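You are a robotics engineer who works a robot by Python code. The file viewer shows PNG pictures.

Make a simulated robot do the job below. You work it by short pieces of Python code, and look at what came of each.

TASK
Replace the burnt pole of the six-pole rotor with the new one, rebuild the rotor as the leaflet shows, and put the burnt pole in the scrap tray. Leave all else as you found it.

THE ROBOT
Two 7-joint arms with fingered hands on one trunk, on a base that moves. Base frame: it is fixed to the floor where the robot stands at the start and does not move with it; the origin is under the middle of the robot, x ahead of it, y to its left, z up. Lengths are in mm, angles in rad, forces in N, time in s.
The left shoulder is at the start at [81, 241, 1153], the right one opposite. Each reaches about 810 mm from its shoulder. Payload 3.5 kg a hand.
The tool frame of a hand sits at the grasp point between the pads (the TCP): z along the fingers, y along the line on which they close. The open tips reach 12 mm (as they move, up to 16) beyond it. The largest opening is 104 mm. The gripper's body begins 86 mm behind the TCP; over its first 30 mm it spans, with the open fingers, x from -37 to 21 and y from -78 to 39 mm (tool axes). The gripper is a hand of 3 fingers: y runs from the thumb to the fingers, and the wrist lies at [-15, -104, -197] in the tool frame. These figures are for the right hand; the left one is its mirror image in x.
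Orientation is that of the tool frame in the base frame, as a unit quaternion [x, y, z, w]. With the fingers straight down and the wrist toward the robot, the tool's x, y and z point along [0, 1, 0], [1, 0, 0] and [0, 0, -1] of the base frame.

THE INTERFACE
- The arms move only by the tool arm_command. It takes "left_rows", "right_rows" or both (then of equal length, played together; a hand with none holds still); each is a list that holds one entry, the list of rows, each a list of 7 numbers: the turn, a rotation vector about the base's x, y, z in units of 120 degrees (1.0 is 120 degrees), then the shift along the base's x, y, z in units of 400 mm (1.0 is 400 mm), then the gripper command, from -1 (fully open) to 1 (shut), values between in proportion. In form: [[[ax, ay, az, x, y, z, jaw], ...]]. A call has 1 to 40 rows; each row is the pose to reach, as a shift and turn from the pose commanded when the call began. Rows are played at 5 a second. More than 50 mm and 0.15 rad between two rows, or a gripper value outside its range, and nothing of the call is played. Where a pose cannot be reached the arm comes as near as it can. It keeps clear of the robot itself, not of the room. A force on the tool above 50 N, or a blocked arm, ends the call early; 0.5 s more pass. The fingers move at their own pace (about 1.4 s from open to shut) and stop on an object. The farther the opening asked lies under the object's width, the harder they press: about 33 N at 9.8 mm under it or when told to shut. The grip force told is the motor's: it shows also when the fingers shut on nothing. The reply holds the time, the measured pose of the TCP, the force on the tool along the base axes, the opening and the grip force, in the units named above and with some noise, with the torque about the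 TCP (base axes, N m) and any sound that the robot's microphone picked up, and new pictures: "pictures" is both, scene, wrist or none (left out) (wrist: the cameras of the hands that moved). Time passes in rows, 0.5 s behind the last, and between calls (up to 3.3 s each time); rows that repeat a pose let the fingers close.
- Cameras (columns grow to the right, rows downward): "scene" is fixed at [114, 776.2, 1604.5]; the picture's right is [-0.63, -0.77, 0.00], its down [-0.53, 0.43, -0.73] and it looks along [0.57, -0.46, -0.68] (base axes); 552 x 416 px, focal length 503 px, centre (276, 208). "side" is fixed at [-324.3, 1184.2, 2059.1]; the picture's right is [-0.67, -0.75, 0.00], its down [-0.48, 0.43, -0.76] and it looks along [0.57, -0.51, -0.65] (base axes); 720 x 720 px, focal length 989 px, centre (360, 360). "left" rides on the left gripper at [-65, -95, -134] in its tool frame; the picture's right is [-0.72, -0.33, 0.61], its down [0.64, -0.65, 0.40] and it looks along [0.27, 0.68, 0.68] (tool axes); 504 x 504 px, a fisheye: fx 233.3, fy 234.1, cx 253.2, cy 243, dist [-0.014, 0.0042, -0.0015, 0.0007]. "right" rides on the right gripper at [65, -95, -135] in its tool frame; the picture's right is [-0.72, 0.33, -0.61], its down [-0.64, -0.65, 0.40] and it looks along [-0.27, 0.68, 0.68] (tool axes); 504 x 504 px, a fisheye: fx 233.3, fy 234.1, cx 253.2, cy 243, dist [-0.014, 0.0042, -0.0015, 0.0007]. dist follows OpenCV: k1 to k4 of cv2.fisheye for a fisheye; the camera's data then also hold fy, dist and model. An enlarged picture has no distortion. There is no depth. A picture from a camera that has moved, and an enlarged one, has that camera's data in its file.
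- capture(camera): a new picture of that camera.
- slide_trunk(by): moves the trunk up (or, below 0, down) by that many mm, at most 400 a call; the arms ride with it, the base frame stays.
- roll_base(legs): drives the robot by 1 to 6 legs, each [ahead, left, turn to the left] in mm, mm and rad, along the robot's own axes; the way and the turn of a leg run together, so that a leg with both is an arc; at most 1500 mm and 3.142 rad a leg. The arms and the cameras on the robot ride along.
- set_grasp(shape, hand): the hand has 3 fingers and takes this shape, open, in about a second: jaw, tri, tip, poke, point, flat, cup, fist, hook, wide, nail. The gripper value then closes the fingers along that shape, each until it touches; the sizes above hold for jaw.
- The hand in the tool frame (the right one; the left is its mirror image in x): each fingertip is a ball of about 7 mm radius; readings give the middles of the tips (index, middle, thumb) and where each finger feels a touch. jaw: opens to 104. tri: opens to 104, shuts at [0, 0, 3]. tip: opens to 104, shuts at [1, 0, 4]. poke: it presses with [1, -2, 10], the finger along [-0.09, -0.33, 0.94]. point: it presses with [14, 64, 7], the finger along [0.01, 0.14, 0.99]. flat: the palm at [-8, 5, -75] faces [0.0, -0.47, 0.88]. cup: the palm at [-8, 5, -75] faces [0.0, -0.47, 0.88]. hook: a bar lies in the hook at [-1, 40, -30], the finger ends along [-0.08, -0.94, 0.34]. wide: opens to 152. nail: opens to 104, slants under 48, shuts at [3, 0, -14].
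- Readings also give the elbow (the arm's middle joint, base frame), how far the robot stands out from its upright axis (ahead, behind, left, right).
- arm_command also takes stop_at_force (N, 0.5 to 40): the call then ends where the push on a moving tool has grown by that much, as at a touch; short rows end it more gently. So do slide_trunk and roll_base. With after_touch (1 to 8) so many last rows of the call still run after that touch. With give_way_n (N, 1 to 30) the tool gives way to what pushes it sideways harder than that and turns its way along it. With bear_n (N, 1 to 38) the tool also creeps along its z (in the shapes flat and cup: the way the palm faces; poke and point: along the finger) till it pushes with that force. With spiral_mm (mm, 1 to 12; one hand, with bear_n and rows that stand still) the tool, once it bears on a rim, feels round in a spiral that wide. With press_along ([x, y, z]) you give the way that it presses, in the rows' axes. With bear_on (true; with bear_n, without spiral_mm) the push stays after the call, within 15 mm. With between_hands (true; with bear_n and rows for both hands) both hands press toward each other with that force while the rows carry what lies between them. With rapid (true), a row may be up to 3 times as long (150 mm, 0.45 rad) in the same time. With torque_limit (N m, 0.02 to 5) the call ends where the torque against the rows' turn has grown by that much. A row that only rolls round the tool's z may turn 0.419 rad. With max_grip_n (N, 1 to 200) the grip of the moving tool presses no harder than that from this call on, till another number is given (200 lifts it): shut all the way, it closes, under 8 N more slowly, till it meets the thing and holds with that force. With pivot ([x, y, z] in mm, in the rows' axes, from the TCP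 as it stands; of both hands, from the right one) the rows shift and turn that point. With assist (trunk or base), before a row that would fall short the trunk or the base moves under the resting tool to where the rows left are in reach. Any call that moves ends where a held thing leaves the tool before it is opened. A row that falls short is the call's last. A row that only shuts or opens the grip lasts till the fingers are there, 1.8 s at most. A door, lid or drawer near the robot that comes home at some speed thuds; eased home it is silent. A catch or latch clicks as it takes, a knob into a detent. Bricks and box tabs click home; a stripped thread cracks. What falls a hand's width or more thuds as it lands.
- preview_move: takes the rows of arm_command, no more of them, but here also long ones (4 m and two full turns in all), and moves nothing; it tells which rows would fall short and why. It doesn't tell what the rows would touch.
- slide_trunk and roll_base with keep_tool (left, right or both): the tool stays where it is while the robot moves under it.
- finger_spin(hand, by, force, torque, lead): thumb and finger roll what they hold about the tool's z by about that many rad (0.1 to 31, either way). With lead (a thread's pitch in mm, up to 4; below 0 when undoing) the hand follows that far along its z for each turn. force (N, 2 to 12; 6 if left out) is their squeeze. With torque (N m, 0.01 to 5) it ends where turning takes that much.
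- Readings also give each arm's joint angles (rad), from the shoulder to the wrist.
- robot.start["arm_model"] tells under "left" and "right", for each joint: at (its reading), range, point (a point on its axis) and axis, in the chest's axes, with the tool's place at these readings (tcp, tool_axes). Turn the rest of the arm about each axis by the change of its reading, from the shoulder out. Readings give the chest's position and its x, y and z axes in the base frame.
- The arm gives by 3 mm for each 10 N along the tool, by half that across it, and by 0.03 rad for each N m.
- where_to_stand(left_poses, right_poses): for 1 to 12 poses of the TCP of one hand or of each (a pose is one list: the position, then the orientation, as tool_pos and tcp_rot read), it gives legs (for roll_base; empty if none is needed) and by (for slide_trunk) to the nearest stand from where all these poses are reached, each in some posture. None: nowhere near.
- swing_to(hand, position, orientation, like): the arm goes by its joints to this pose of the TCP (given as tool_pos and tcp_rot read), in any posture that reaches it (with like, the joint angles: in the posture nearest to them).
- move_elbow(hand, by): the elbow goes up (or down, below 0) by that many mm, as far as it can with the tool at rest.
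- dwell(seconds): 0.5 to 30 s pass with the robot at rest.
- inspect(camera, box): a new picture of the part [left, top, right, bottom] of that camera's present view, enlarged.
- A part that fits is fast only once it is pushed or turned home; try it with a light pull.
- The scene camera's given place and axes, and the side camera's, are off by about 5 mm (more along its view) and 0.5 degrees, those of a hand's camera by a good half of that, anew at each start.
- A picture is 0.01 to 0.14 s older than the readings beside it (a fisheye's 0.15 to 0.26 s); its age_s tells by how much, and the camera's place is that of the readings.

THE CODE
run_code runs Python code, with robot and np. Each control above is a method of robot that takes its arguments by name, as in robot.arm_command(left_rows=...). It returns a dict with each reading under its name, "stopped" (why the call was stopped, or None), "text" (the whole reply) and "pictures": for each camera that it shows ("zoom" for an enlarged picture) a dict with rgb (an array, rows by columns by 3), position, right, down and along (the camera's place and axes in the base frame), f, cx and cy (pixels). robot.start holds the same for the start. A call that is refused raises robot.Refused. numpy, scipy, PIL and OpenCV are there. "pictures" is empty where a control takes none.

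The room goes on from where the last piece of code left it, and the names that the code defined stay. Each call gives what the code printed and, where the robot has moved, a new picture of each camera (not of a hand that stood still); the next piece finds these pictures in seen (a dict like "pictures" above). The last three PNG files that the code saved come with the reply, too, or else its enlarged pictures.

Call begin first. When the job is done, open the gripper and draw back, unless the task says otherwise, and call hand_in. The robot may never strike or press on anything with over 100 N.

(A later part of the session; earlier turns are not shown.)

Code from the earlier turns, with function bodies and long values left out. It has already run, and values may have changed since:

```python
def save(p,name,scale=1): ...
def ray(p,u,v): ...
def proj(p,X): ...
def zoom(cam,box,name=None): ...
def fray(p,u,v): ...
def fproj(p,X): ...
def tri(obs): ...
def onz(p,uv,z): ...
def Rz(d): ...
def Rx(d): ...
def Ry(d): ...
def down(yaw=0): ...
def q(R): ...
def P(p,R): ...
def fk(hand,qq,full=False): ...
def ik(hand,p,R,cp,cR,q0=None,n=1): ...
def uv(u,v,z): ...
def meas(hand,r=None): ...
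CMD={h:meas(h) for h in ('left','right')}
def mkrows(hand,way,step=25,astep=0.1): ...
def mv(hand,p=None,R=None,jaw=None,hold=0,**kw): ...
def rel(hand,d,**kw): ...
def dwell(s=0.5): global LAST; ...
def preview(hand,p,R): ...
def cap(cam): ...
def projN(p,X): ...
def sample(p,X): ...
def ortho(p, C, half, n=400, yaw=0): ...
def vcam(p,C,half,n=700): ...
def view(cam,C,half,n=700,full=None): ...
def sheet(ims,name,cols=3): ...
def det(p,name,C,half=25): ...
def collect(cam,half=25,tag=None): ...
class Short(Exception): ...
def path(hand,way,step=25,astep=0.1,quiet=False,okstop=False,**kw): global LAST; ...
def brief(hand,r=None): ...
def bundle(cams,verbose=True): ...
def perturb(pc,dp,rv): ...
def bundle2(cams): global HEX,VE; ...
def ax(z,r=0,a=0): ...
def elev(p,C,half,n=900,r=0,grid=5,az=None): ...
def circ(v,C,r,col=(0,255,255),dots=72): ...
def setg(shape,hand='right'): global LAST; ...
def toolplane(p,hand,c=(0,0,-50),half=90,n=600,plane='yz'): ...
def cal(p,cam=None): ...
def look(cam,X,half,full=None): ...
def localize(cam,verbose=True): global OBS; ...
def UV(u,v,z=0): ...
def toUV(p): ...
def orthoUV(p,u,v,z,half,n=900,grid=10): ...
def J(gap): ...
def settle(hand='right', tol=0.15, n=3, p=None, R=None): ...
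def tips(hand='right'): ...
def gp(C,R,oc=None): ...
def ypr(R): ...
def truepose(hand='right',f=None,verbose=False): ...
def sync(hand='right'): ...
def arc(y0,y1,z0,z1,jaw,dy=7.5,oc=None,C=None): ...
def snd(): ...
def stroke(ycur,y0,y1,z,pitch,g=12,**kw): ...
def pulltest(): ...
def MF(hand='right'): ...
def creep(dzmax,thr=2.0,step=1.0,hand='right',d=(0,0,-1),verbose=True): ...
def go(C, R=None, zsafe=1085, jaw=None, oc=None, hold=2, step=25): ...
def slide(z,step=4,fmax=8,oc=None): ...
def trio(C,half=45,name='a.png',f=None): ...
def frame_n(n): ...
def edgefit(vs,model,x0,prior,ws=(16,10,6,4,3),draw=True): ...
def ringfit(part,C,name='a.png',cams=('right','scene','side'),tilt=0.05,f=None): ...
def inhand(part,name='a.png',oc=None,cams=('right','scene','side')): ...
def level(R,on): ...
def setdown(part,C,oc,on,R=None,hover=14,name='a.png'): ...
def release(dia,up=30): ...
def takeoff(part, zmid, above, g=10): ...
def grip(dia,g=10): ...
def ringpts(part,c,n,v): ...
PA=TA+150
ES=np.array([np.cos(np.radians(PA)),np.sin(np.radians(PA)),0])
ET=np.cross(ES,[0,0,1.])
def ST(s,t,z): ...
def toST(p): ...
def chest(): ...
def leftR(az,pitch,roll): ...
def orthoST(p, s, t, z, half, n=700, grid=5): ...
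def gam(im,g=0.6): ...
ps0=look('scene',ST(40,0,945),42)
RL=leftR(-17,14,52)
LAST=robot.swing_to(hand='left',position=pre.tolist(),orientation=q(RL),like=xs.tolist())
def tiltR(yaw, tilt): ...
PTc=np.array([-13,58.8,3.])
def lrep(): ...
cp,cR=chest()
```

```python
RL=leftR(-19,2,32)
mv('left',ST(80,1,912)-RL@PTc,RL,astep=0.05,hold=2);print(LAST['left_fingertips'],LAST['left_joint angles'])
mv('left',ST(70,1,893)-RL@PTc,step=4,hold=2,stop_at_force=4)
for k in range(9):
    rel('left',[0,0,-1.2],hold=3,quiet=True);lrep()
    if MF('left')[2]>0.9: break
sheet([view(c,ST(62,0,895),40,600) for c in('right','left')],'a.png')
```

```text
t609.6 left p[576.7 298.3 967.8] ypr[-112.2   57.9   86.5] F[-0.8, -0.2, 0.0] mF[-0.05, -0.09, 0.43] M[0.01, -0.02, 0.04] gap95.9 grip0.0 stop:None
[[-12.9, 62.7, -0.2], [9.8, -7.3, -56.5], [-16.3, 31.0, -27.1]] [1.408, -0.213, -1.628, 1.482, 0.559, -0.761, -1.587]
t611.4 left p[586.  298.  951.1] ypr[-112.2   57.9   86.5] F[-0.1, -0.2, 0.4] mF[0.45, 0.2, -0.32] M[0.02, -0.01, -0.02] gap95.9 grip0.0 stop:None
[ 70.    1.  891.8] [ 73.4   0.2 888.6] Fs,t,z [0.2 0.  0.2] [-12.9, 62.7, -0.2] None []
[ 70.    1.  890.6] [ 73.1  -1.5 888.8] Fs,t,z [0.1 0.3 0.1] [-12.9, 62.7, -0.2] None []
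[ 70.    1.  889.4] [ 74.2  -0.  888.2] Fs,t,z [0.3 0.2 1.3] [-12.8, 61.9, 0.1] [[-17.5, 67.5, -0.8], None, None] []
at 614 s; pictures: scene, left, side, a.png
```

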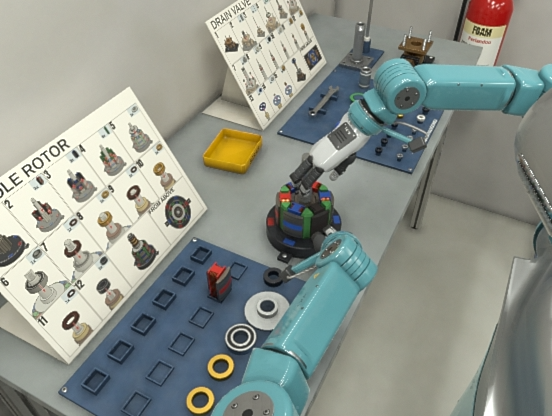

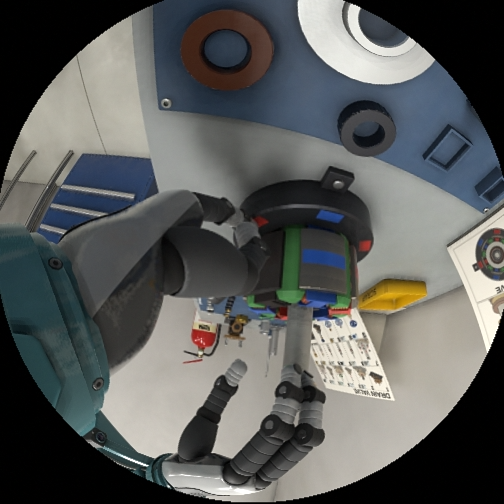

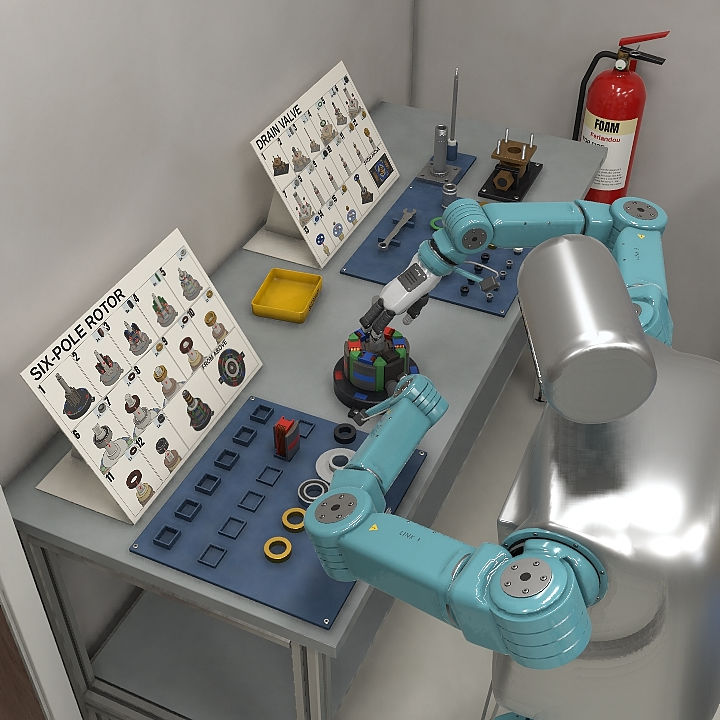

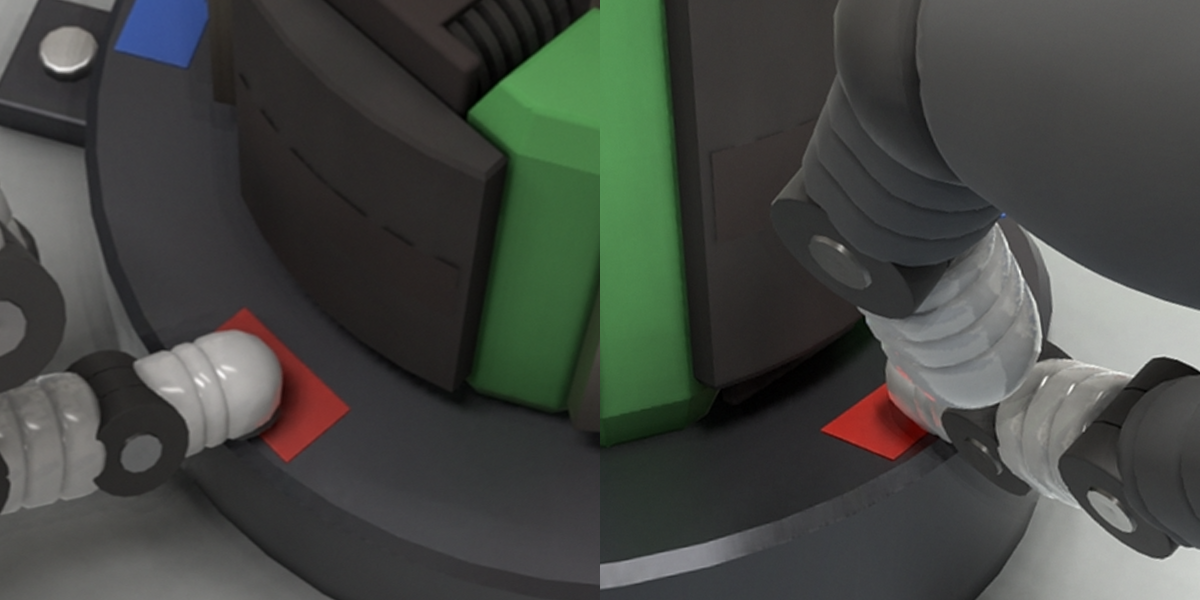

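```python
rel('left',[0,0,-1.0],quiet=True)
rel('left',-ES*6,step=2,hold=3,quiet=True);lrep()
for k in range(9):
    rel('left',-ES*1.5,hold=3,quiet=True);lrep()
    if MF('left')@ES>8: break
sheet([view(c,ST(62,0,895),40,600) for c in('right','left','scene')],'a.png')
```

```text
[ 64.    1.  888.4] [ 67.9  -0.9 888.4] Fs,t,z [1.3 0.5 6.1] [-12.9, 60.9, -0.6] [[-18.5, 68.5, -2.6], None, None] []
[ 62.5   1.  888.4] [ 66.3   0.  887.6] Fs,t,z [1.8 1.1 7.6] [-13.0, 61.8, -0.6] [[-17.7, 67.8, -2.0], None, None] []
[ 61.    1.  888.4] [ 67.1   0.9 888.5] Fs,t,z [2.1 0.3 6.9] [-13.8, 61.6, -1.1] [[-19.6, 67.7, -3.2], None, None] []
[ 59.5   1.  888.4] [ 62.4  -0.9 886.9] Fs,t,z [2.3 0.1 7.3] [-14.7, 61.8, 2.0] [[-18.3, 66.9, 6.0], None, None] []
[ 58.    1.  888.4] [ 64.2  -0.8 889.3] Fs,t,z [2.6 0.9 7.3] [-12.7, 62.7, -3.2] [[-17.7, 69.1, -4.8], None, None] []
[ 56.5   1.  888.4] [ 62.8  -1.7 887.9] Fs,t,z [3.3 1.  8.4] [-14.3, 62.4, 0.7] [[-17.1, 66.9, 5.4], None, None] []
[ 55.    1.  888.4] [ 60.5  -1.7 888.2] Fs,t,z [4.6 1.4 8.2] [-14.3, 62.4, 0.7] [[-16.7, 66.5, -1.8], None, None] []
[ 53.5   1.  888.4] [ 60.4  -1.8 887.8] Fs,t,z [7.3 1.5 8.3] [-14.3, 62.4, 0.7] [[-17.2, 66.3, 0.1], None, None] []
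[ 52.    1.  888.4] [ 60.1  -0.2 887.8] Fs,t,z [8.5 1.8 9.2] [-14.3, 62.4, 0.7] [[-17.1, 65.8, 0.4], None, None] []
at 625 s; pictures: scene, left, side, a.png
```

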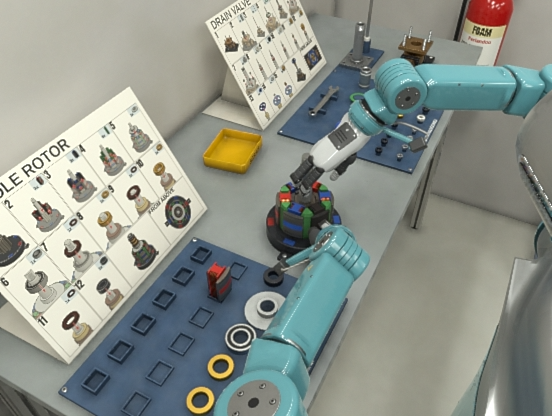

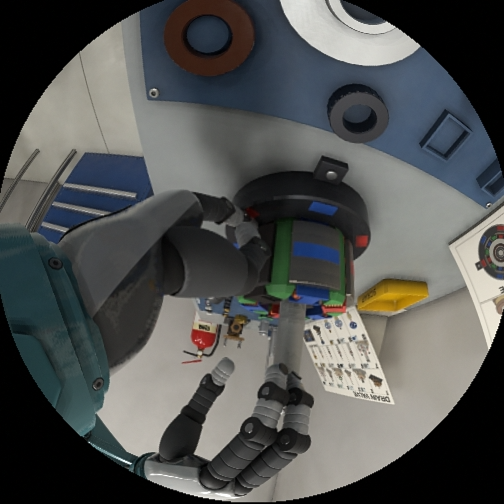

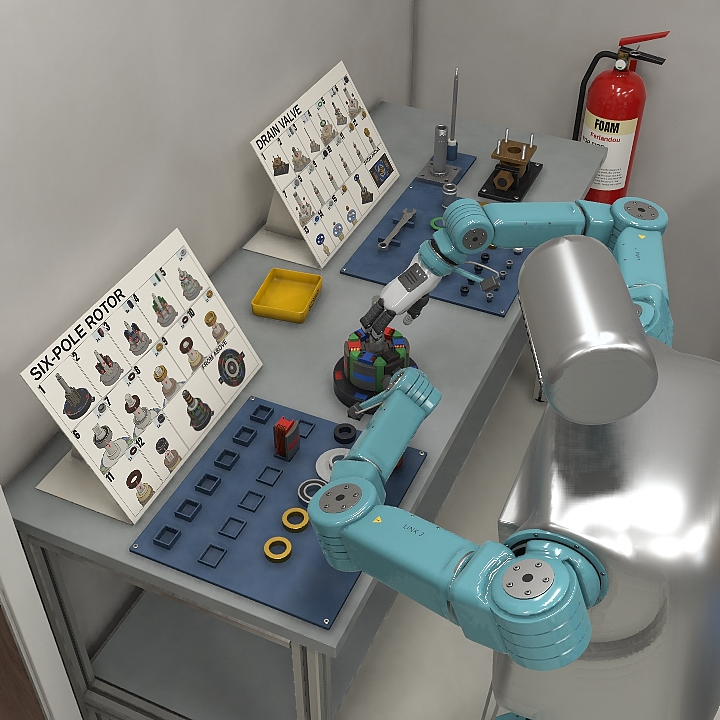

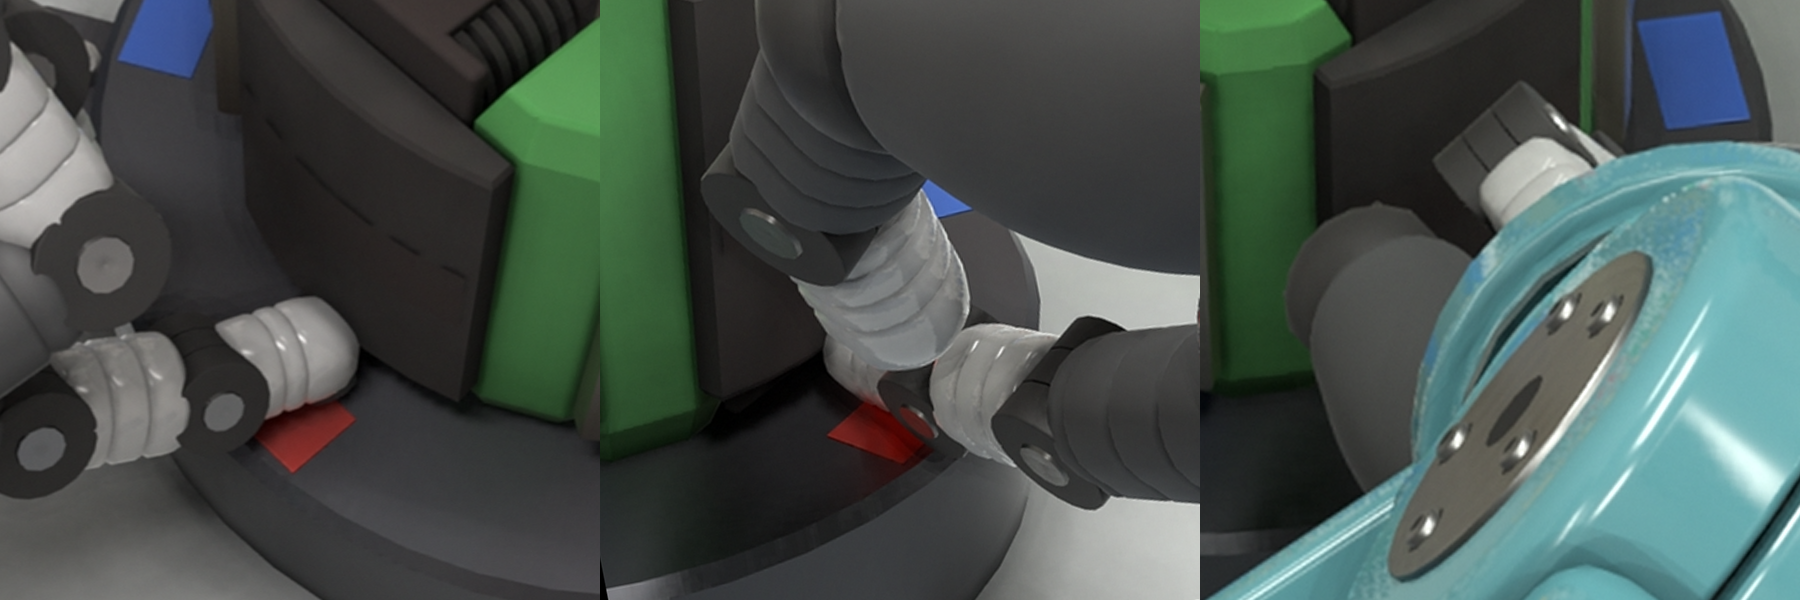

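```python
for k in range(7):
    rel('left',[0,0,2],step=1,hold=3,quiet=True);lrep()
    if MF('left')[2]<-10: break
sheet([view(c,ST(50,0,920),55,600) for c in('right','left','scene')],'a.png')
```

```text
[ 52.    1.  890.4] [ 60.   -1.6 887.5] Fs,t,z [8.5 1.7 6.8] [-14.2, 64.2, 0.4] [[-15.9, 65.9, 1.7], None, None] []
[ 52.    1.  892.4] [ 61.3  -1.9 887.6] Fs,t,z [7.2 0.6 3.2] [-13.9, 64.7, -1.1] [[-16.2, 65.4, 3.9], None, None] []
[ 52.    1.  894.4] [ 61.1  -1.6 887.6] Fs,t,z [ 7.  -0.1 -1.2] [-13.9, 64.7, -1.1] [[-14.9, 63.6, 2.6], None, None] []
[ 52.    1.  896.4] [ 60.8  -0.4 889.5] Fs,t,z [ 7.4 -0.4 -3.7] [-14.3, 63.9, 0.2] [[-15.3, 62.9, 3.7], None, None] []
[ 52.    1.  898.4] [ 60.   -1.6 891.6] Fs,t,z [ 8.   0.1 -4.3] [-13.1, 62.8, 0.6] [[-14.6, 61.9, 4.5], None, None] []
[ 52.    1.  900.4] [ 63.   -0.1 893.3] Fs,t,z [ 8.5 -0.9 -3.5] [-14.3, 62.2, -0.9] [[-15.0, 61.4, 4.4], None, None] []
[ 52.    1.  902.4] [ 61.3  -1.1 894.8] Fs,t,z [ 7.7 -0.6 -3.5] [-13.8, 62.8, -0.5] [[-14.9, 61.6, 3.4], None, None] []
at 634 s; pictures: scene, left, side, a.png
```

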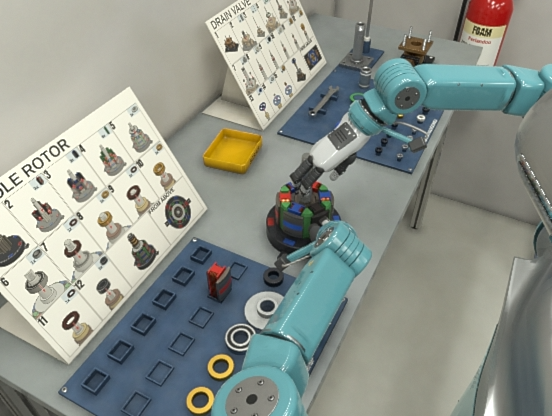

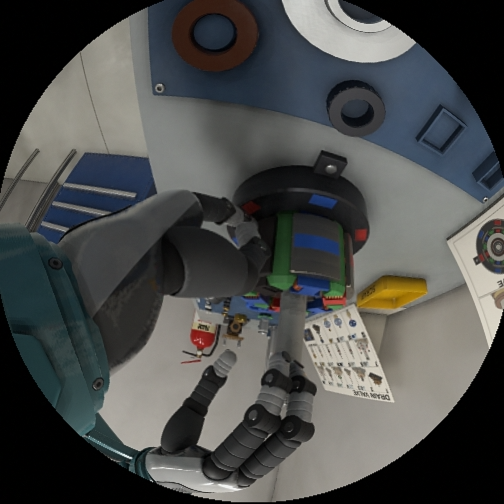

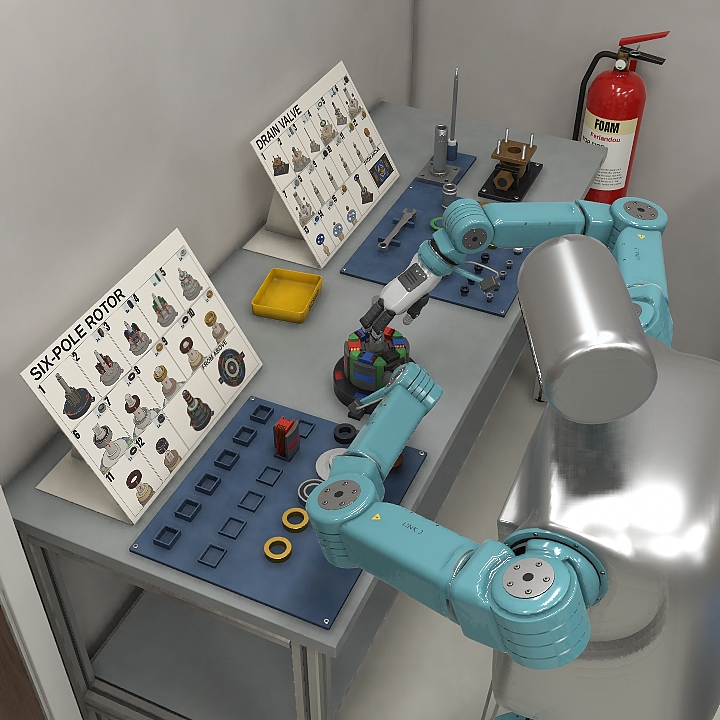

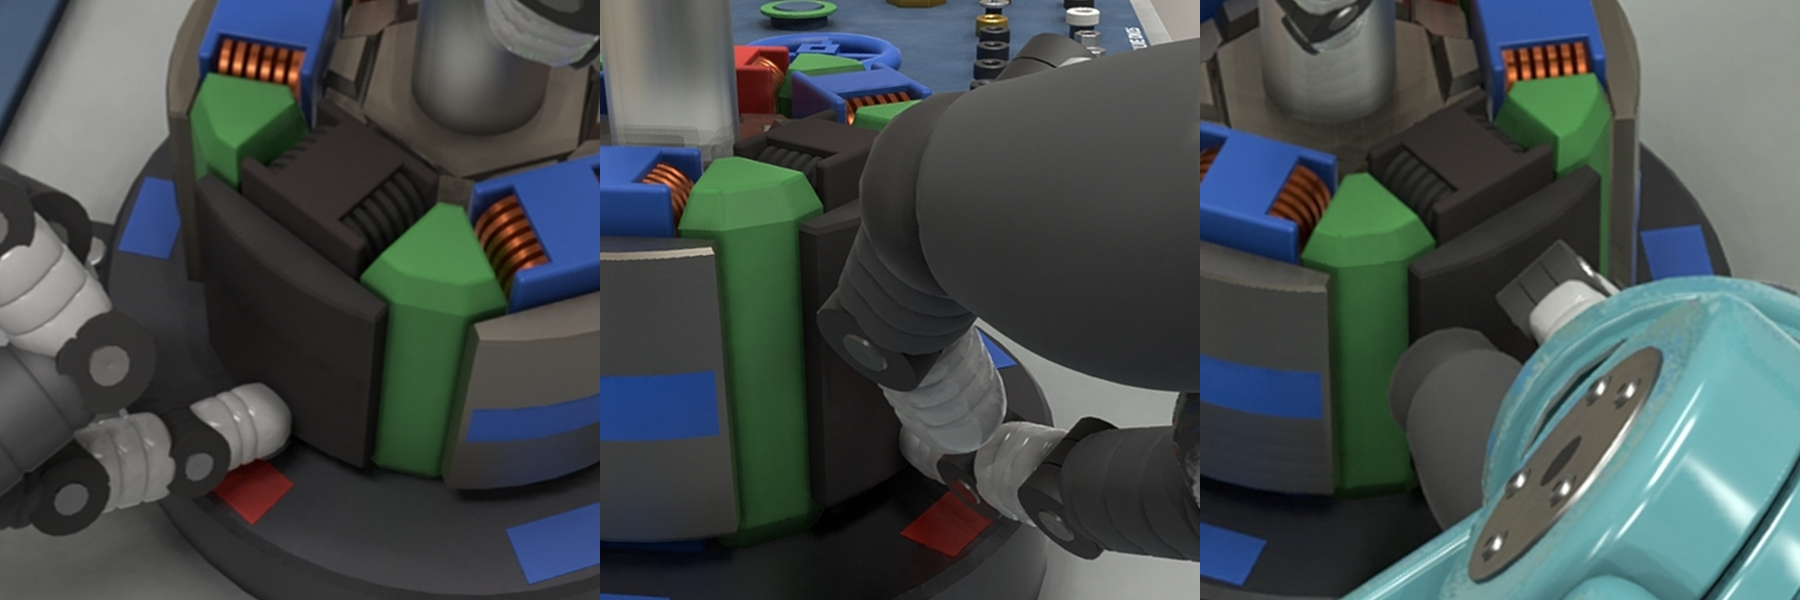

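```python
def cmp_(name='b.png'):
    p=look('scene',ST(40,0,945),42);sheet([gam(orthoST(ps0,40,0,942,35,600)),gam(orthoST(p,40,0,942,35,600))],name)
for k in range(3):
    rel('left',[0,0,2],step=1,hold=3,quiet=True);lrep()
    if MF('left')[2]<-10: break
sheet([view(c,ST(50,0,920),55,600) for c in('right','left')],'a.png');cmp_()
```

```text
[ 52.    1.  904.4] [ 61.4  -2.  895.1] Fs,t,z [ 7.7 -0.7 -5.2] [-14.6, 64.3, -0.6] [[-17.1, 64.5, 4.3], None, None] []
[ 52.    1.  906.4] [ 62.5  -0.6 901.1] Fs,t,z [ 9.4 -1.  -4.4] [-12.9, 62.4, -0.4] [[-16.6, 65.0, 5.0], None, None] []
[ 52.    1.  908.4] [ 63.7  -0.3 902.3] Fs,t,z [ 9.7 -0.4 -3.9] [-13.4, 62.9, -0.3] [[-16.0, 65.4, 5.5], None, None] []
at 638 s; pictures: scene, left, side, a.png, b.png
```

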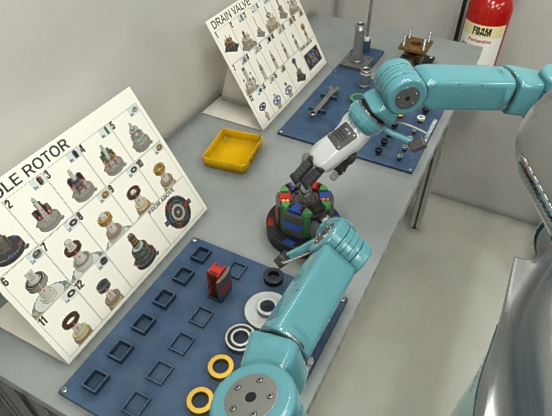

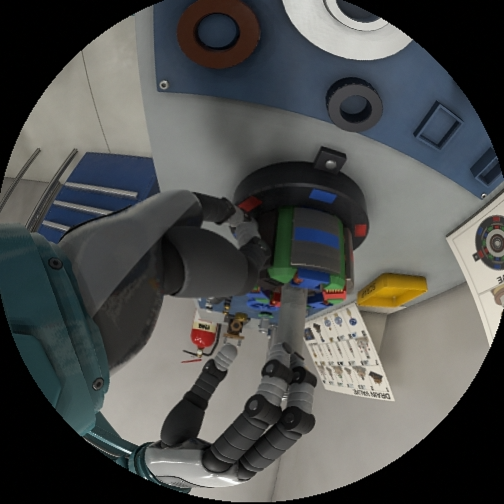

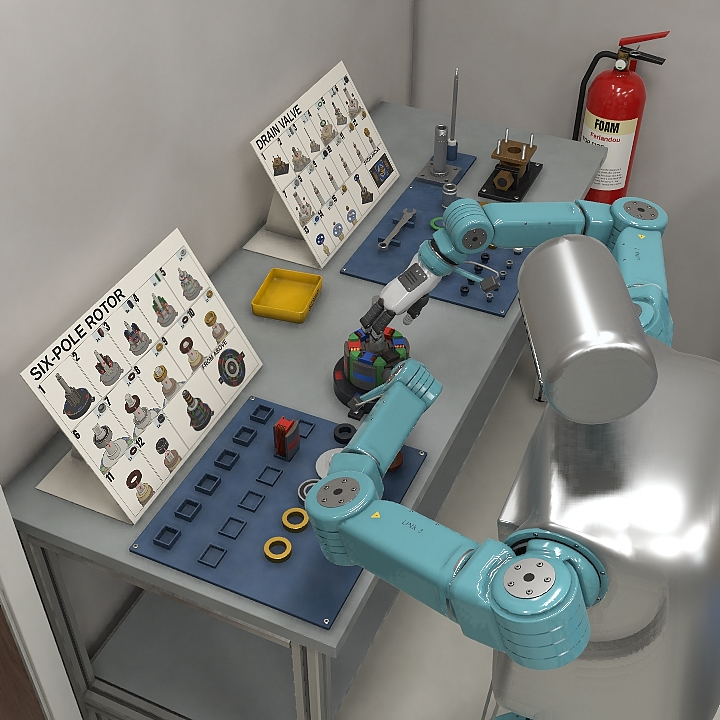

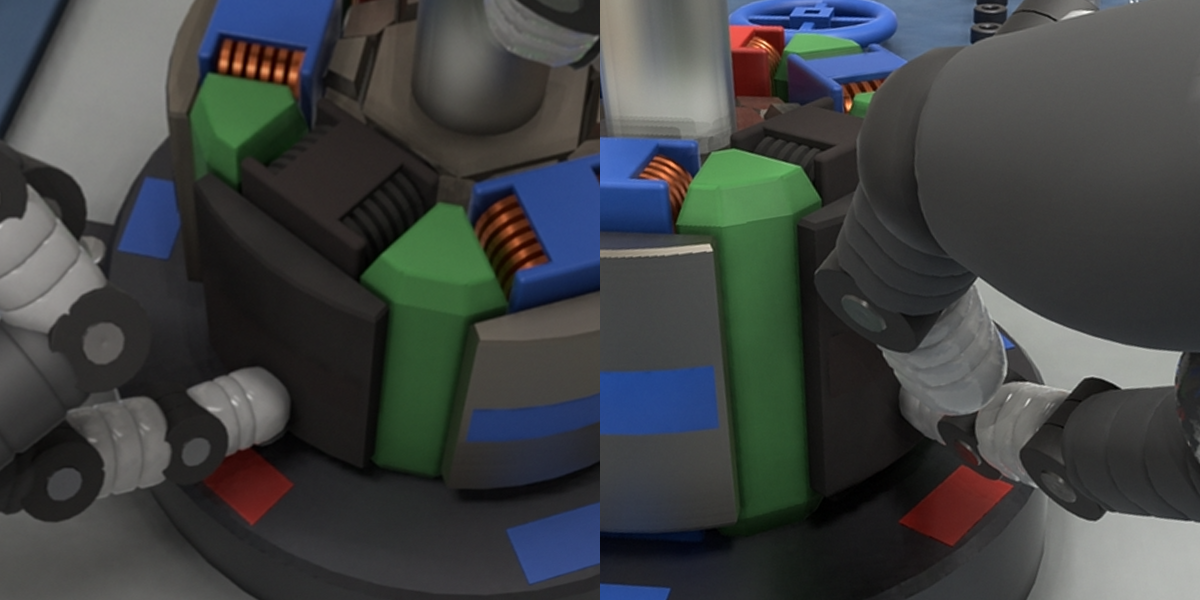

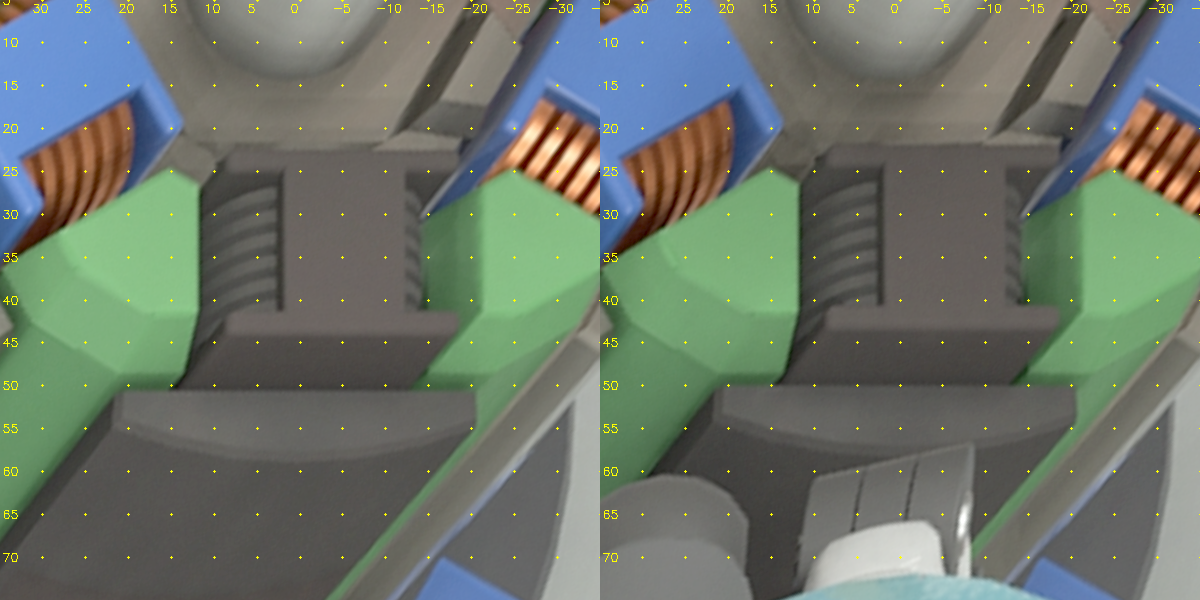

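```python
mv('left',ST(85,1,908)-RL@PTc,step=6,hold=1,quiet=True)
mv('left',ST(100,1,900)-RL@PTc,step=6,hold=1,quiet=True)
rel('right',ES*25+[0,0,5],quiet=True)
setg('tip')
RT=tiltR(PA-90,15);OT=np.array([0.4,-0.2,3.5])
mv('right',gp(ST(58,0,1000),RT,OT),RT,J(54),hold=3,quiet=True)
mv('right',gp(ST(55.5,0,965),RT,OT),step=8,hold=3,stop_at_force=4);sync();print([toST(t).round(1) for t in tips()],LAST['right_fingertips'])
mv('right',gp(ST(55.5,0,934),RT,OT),RT,step=4,hold=3,stop_at_force=3);print([toST(t).round(1) for t in tips()])
sheet([view(c,ST(52,0,938),50,600) for c in('right','left','scene')],'a.png')
```

```text
t645.7 right p[593.7 275.8 967. ] ypr[ 83.3  -0.3 -14.8] F[-0.2, -0.4, 0.0] mF[0.18, 0.09, -0.15] M[0.02, -0.01, -0.03] gap53.3 grip0.1 stop:None
sync [ 0.02  0.66 -1.28] [ 0.32  0.14 -0.15]
[array([ 55.6,  34.3, 963.9]), array([  60.6,   -3.7, 1015.2]), array([ 55.9, -34.9, 963.2])] [[-0.3, 33.9, 3.5], [-8.6, -3.9, -47.6], [0.0, -35.3, 3.7]]
t648.1 right p[595.6 275.5 938. ] ypr[ 83.4   0.4 -14.9] F[0.7, -0.3, -0.3] mF[0.01, 0.11, -0.3] M[0.0, 0.03, -0.02] gap53.3 grip0.0 stop:None
[array([ 53.6,  34.2, 934.5]), array([ 58.8,  -3.2, 986.2]), array([ 53.9, -35. , 934.7])]
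at 648 s; pictures: scene, right, left, side, a.png
```

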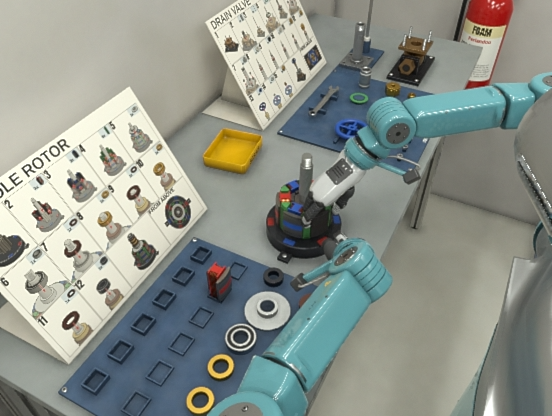

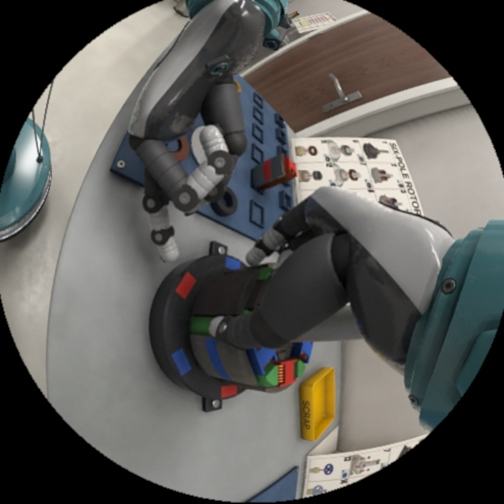

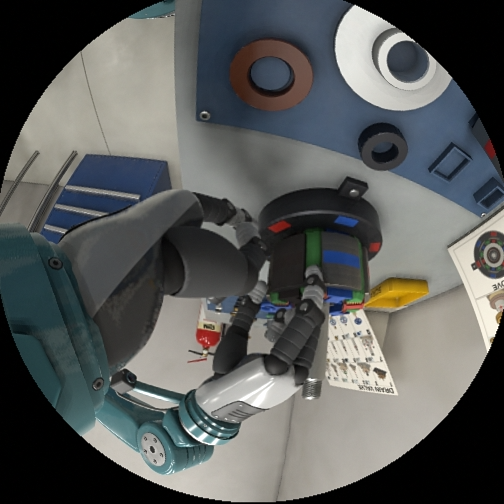

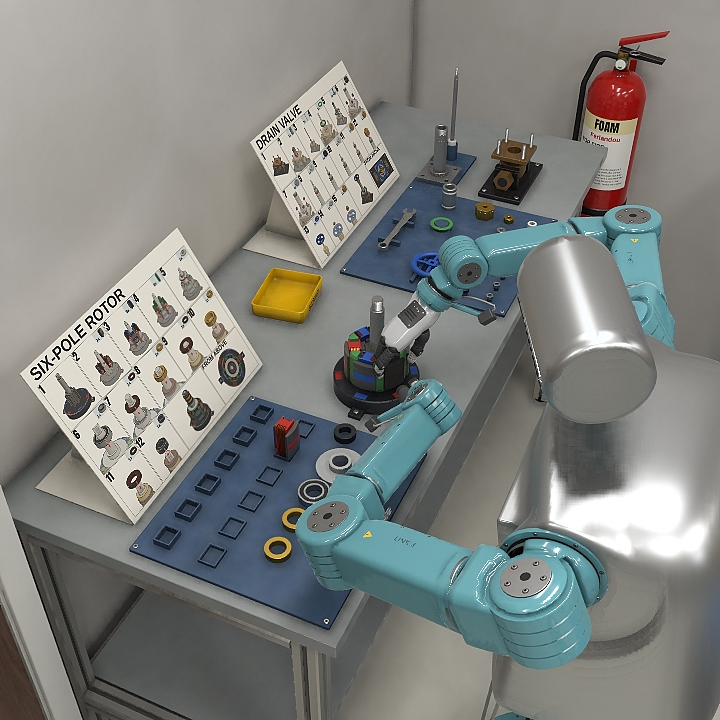

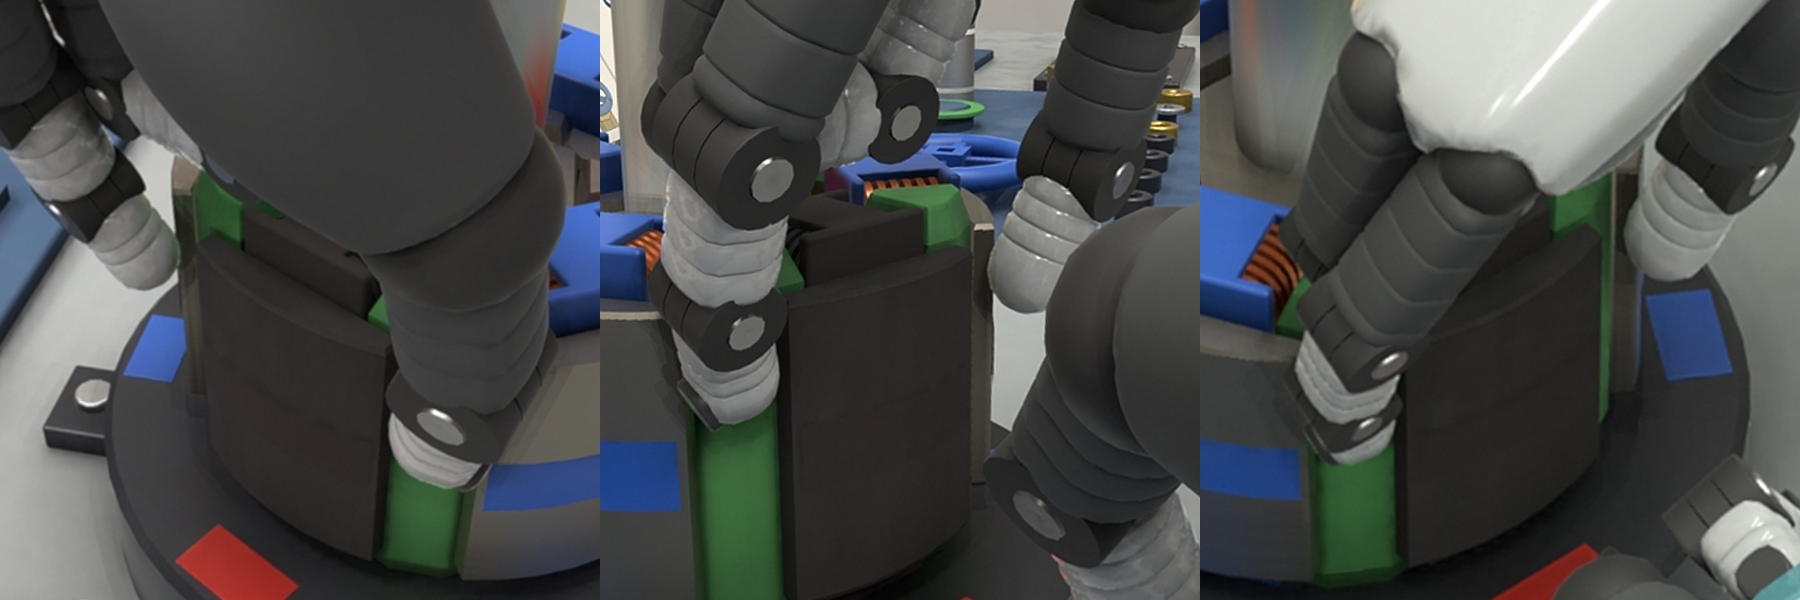

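```python
f=localize('right');t,R=truepose('right',f);print(toST(t+R@OT))
def touchST(hand='right',tp=None):
    t,R=tp or CMD[hand];print('  tips',[toST(t+R@np.array(p)).round(1).tolist() for p in LAST[hand+'_fingertips']],'touch',[None if p is None else toST(t+R@np.array(p)).round(1).tolist() for p in (LAST.get(hand+'_touch') or [])])
def rrep():
    F=MF();print('F s,t,z',np.round([F@ES,F@ET,F[2]],1),'M',LAST['right_moment'],'gap',LAST['right_finger_gap'],'g',LAST['right_grip_force'],snd());touchST()
CMD['right']=(t,R)
mv('right',jaw=J(18),hold=12,max_grip_n=9,quiet=True);rrep()
sheet([view(c,ST(52,0,938),50,600) for c in('right','left','scene')],'a.png')
```

```text
loc right ['eFR', 'b0', 'r1', 'b2', 'r3'] [ 1.16 -1.19  0.88  1.57 -1.35 -1.03] res 0.46
[ 54.817  -0.176 934.973]
F s,t,z [3.4 0.6 0.2] M [0.02, 0.02, -0.01] gap 29.8 g 9.0 []
  tips [[55.3, 19.0, 934.2], [62.4, -2.5, 998.1], [56.9, -20.6, 935.9]] touch [[50.7, 19.8, 930.5], None, [51.6, -20.4, 932.1]]
at 652 s; pictures: scene, right, side, a.png
```

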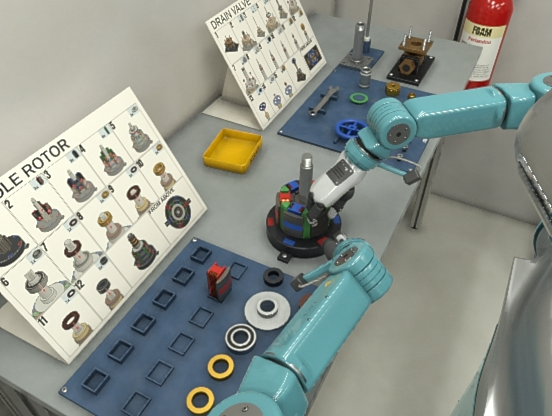

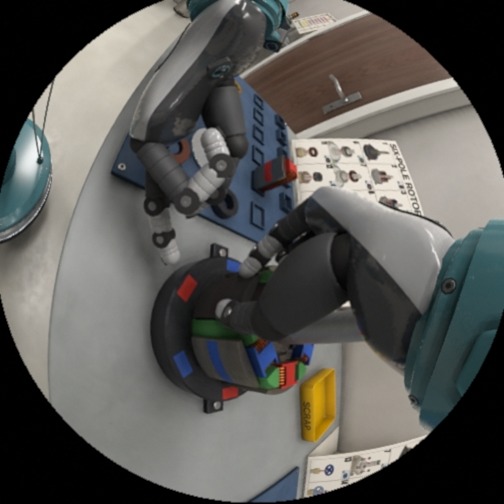

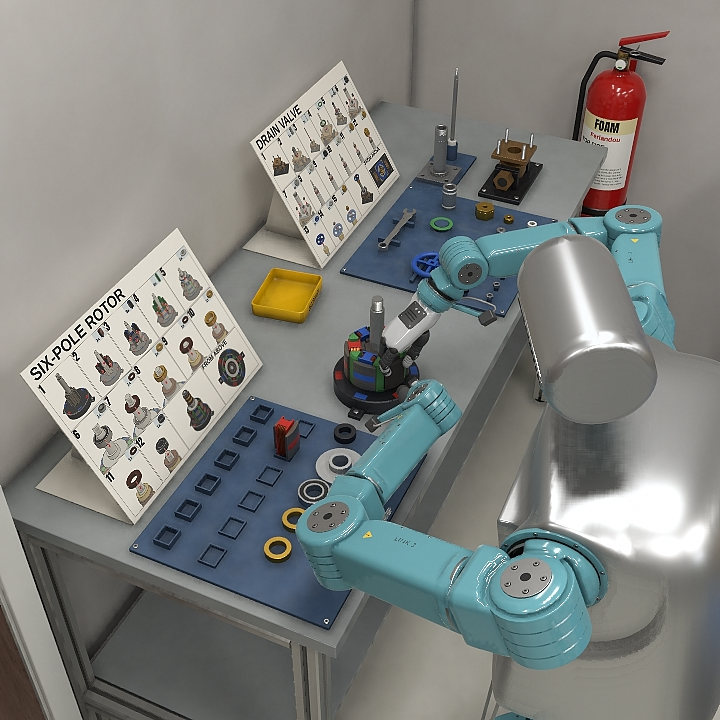

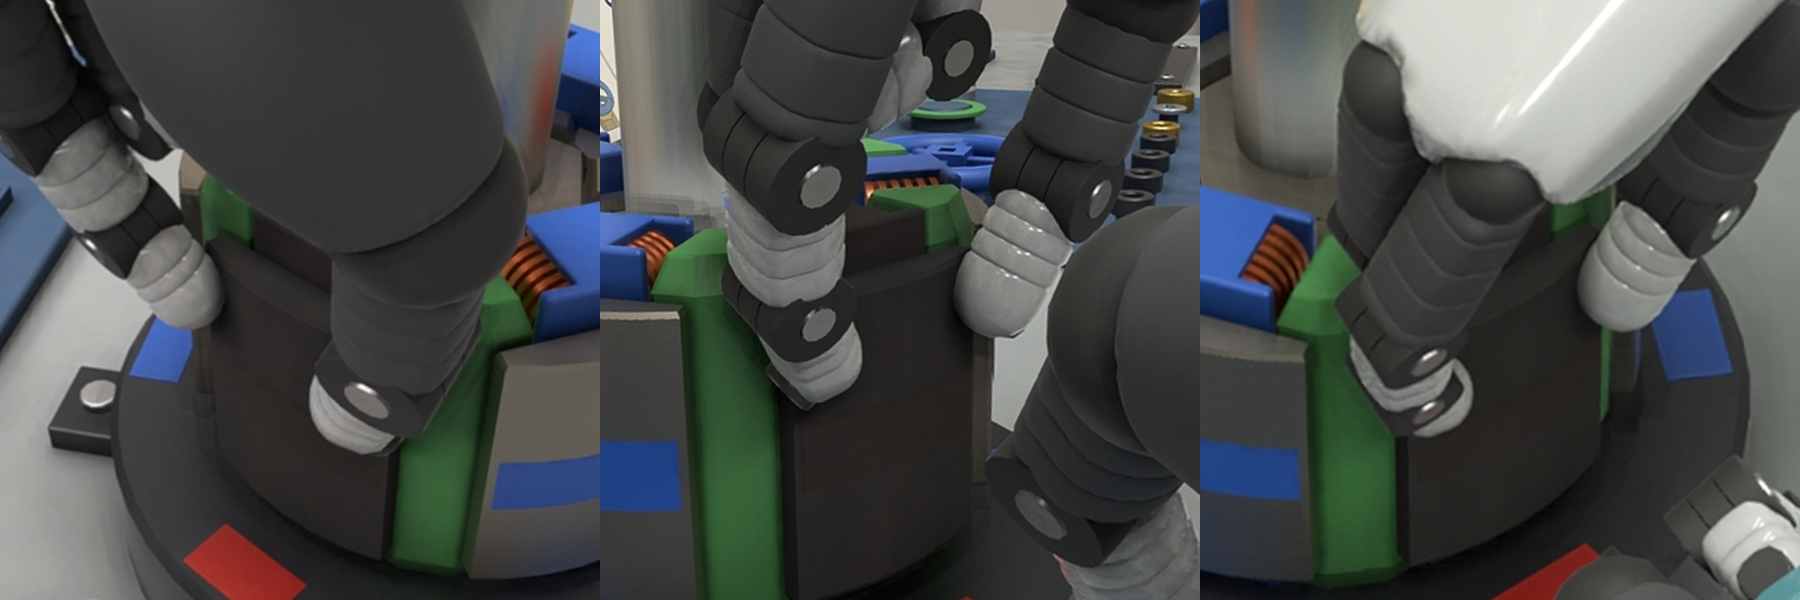

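```python
mv('right',jaw=J(50),hold=5,quiet=True);rrep()
mv('right',gp(ST(52.3,0,936),RT,OT),hold=3,quiet=True);CMD['right']=truepose('right');print(toST(CMD['right'][0]+CMD['right'][1]@OT));rrep()
for g in (46,42,38,34):
    mv('right',jaw=J(g),hold=5,max_grip_n=9,quiet=True);rrep()
sheet([view(c,ST(52,0,938),50,600) for c in('right','left','scene')],'a.png')
```

```text
F s,t,z [ 0.5  0.1 -0. ] M [0.0, -0.01, -0.01] gap 50.8 g 0.0 []
  tips [[53.6, 31.3, 934.3], [58.7, -3.3, 986.1], [54.1, -33.0, 935.8]] touch []
[ 52.621  -0.413 935.953]
F s,t,z [-0.1  0.   0.2] M [0.04, 0.02, 0.02] gap 50.8 g 0.1 []
  tips [[51.4, 31.1, 935.2], [56.4, -3.5, 987.1], [52.0, -33.2, 936.8]] touch []
F s,t,z [-0.1  0.1  0. ] M [0.0, 0.02, -0.03] gap 46.2 g 0.0 []
  tips [[51.6, 30.3, 935.0], [56.4, -3.5, 987.1], [52.0, -30.7, 936.8]] touch []
F s,t,z [ 0.1 -0.1  0. ] M [0.0, -0.02, 0.02] gap 42.7 g 0.0 []
  tips [[52.5, 27.8, 934.9], [56.4, -3.5, 987.1], [52.4, -29.6, 937.2]] touch []
F s,t,z [ 0.  -0.5  0.2] M [-0.03, 0.0, 0.0] gap 39.5 g 5.3 []
  tips [[51.9, 25.5, 934.7], [58.9, -3.4, 996.8], [53.2, -26.9, 937.1]] touch [[52.6, 20.0, 935.7], None, [52.4, -22.3, 937.0]]
F s,t,z [-0.2 -0.9  0.1] M [0.01, 0.0, -0.02] gap 38.1 g 8.7 []
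  tips [[51.9, 25.5, 934.7], [59.5, -1.1, 998.3], [53.2, -26.9, 937.1]] touch [[51.9, 21.1, 935.4], None, [52.5, -20.7, 936.3]]
at 661 s; pictures: scene, right, side, a.png
```

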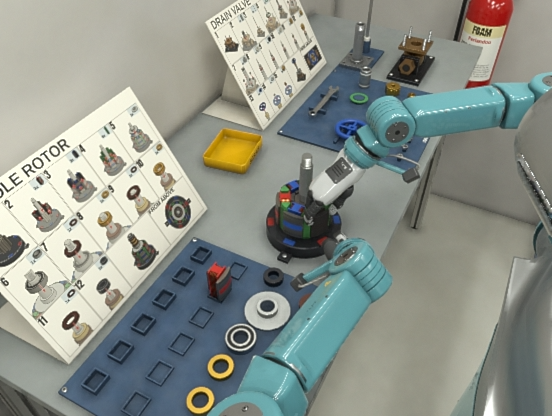

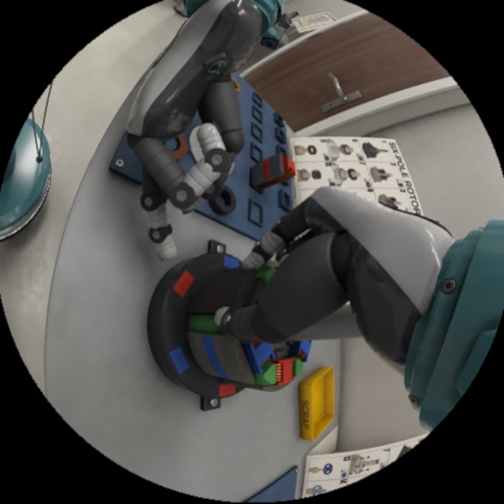

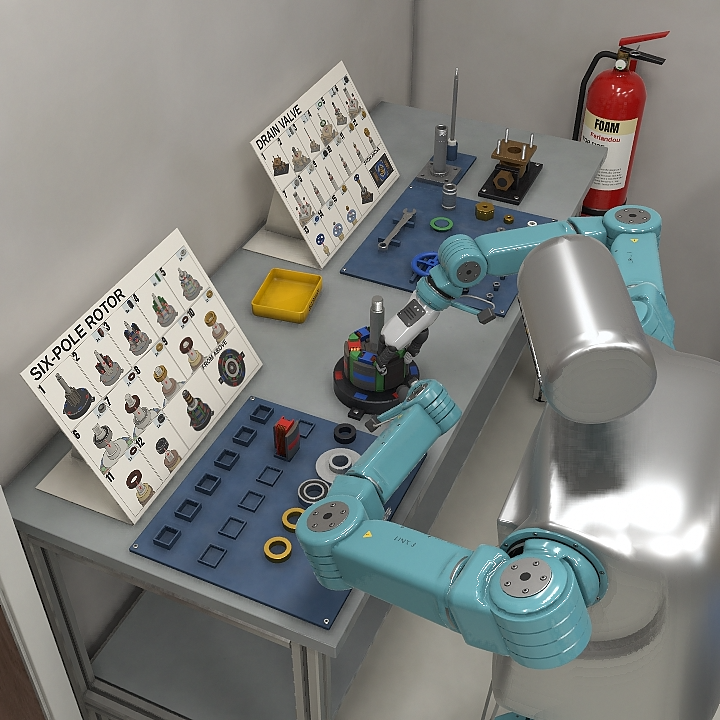

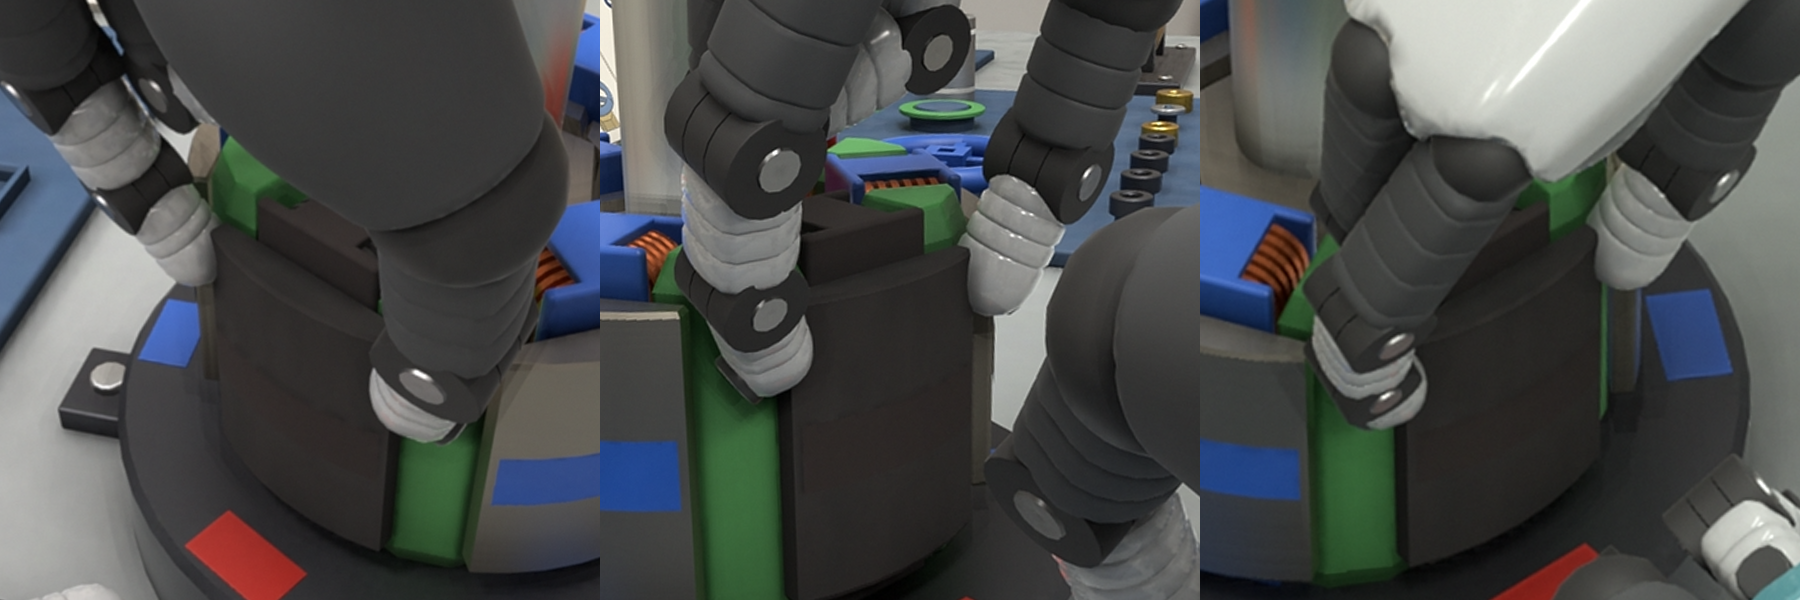

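```python
mv('right',jaw=J(30),hold=4,max_grip_n=11,quiet=True);rrep()
for k in range(4):
    rel('right',[0,0,2],step=1,hold=3,quiet=True);rrep()
    if MF()[2]<-9: break
sheet([view(c,ST(52,0,925),55,600) for c in('right','left','scene')],'a.png')
```

```text
F s,t,z [-0.1 -0.6  0.2] M [-0.03, -0.03, 0.01] gap 37.4 g 11.2 []
  tips [[52.1, 24.5, 935.9], [59.5, -1.1, 998.3], [53.2, -26.9, 937.1]] touch [[51.6, 20.4, 935.3], None, [52.9, -21.6, 936.8]]
F s,t,z [ 0.3 -0.3 -1.9] M [0.01, 0.0, -0.01] gap 37.4 g 10.6 []
  tips [[52.1, 24.5, 937.9], [59.5, -1.1, 1000.3], [53.2, -26.9, 939.1]] touch [[52.3, 20.8, 936.7], None, [52.7, -20.7, 939.3]]
F s,t,z [ 0.6  0.3 -4. ] M [0.0, 0.02, 0.0] gap 37.3 g 10.8 []
  tips [[52.1, 24.5, 939.9], [59.5, -1.1, 1002.3], [53.2, -26.9, 941.1]] touch [[52.1, 20.3, 939.1], None, [52.7, -21.5, 940.7]]
F s,t,z [ 0.5 -0.8 -4.6] M [-0.04, -0.01, -0.02] gap 36.8 g 11.1 []
  tips [[52.1, 24.5, 941.9], [59.5, -1.1, 1004.3], [53.2, -26.9, 943.1]] touch [[51.3, 20.3, 941.1], None, [52.6, -21.3, 942.2]]
F s,t,z [ 1.  -0.3 -6. ] M [0.01, -0.02, -0.02] gap 36.6 g 10.7 []
  tips [[51.6, 25.7, 943.1], [59.5, -1.1, 1006.3], [52.2, -26.4, 944.7]] touch [[51.6, 19.9, 943.8], None, [52.2, -21.0, 944.5]]
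at 667 s; pictures: scene, right, side, a.png
```

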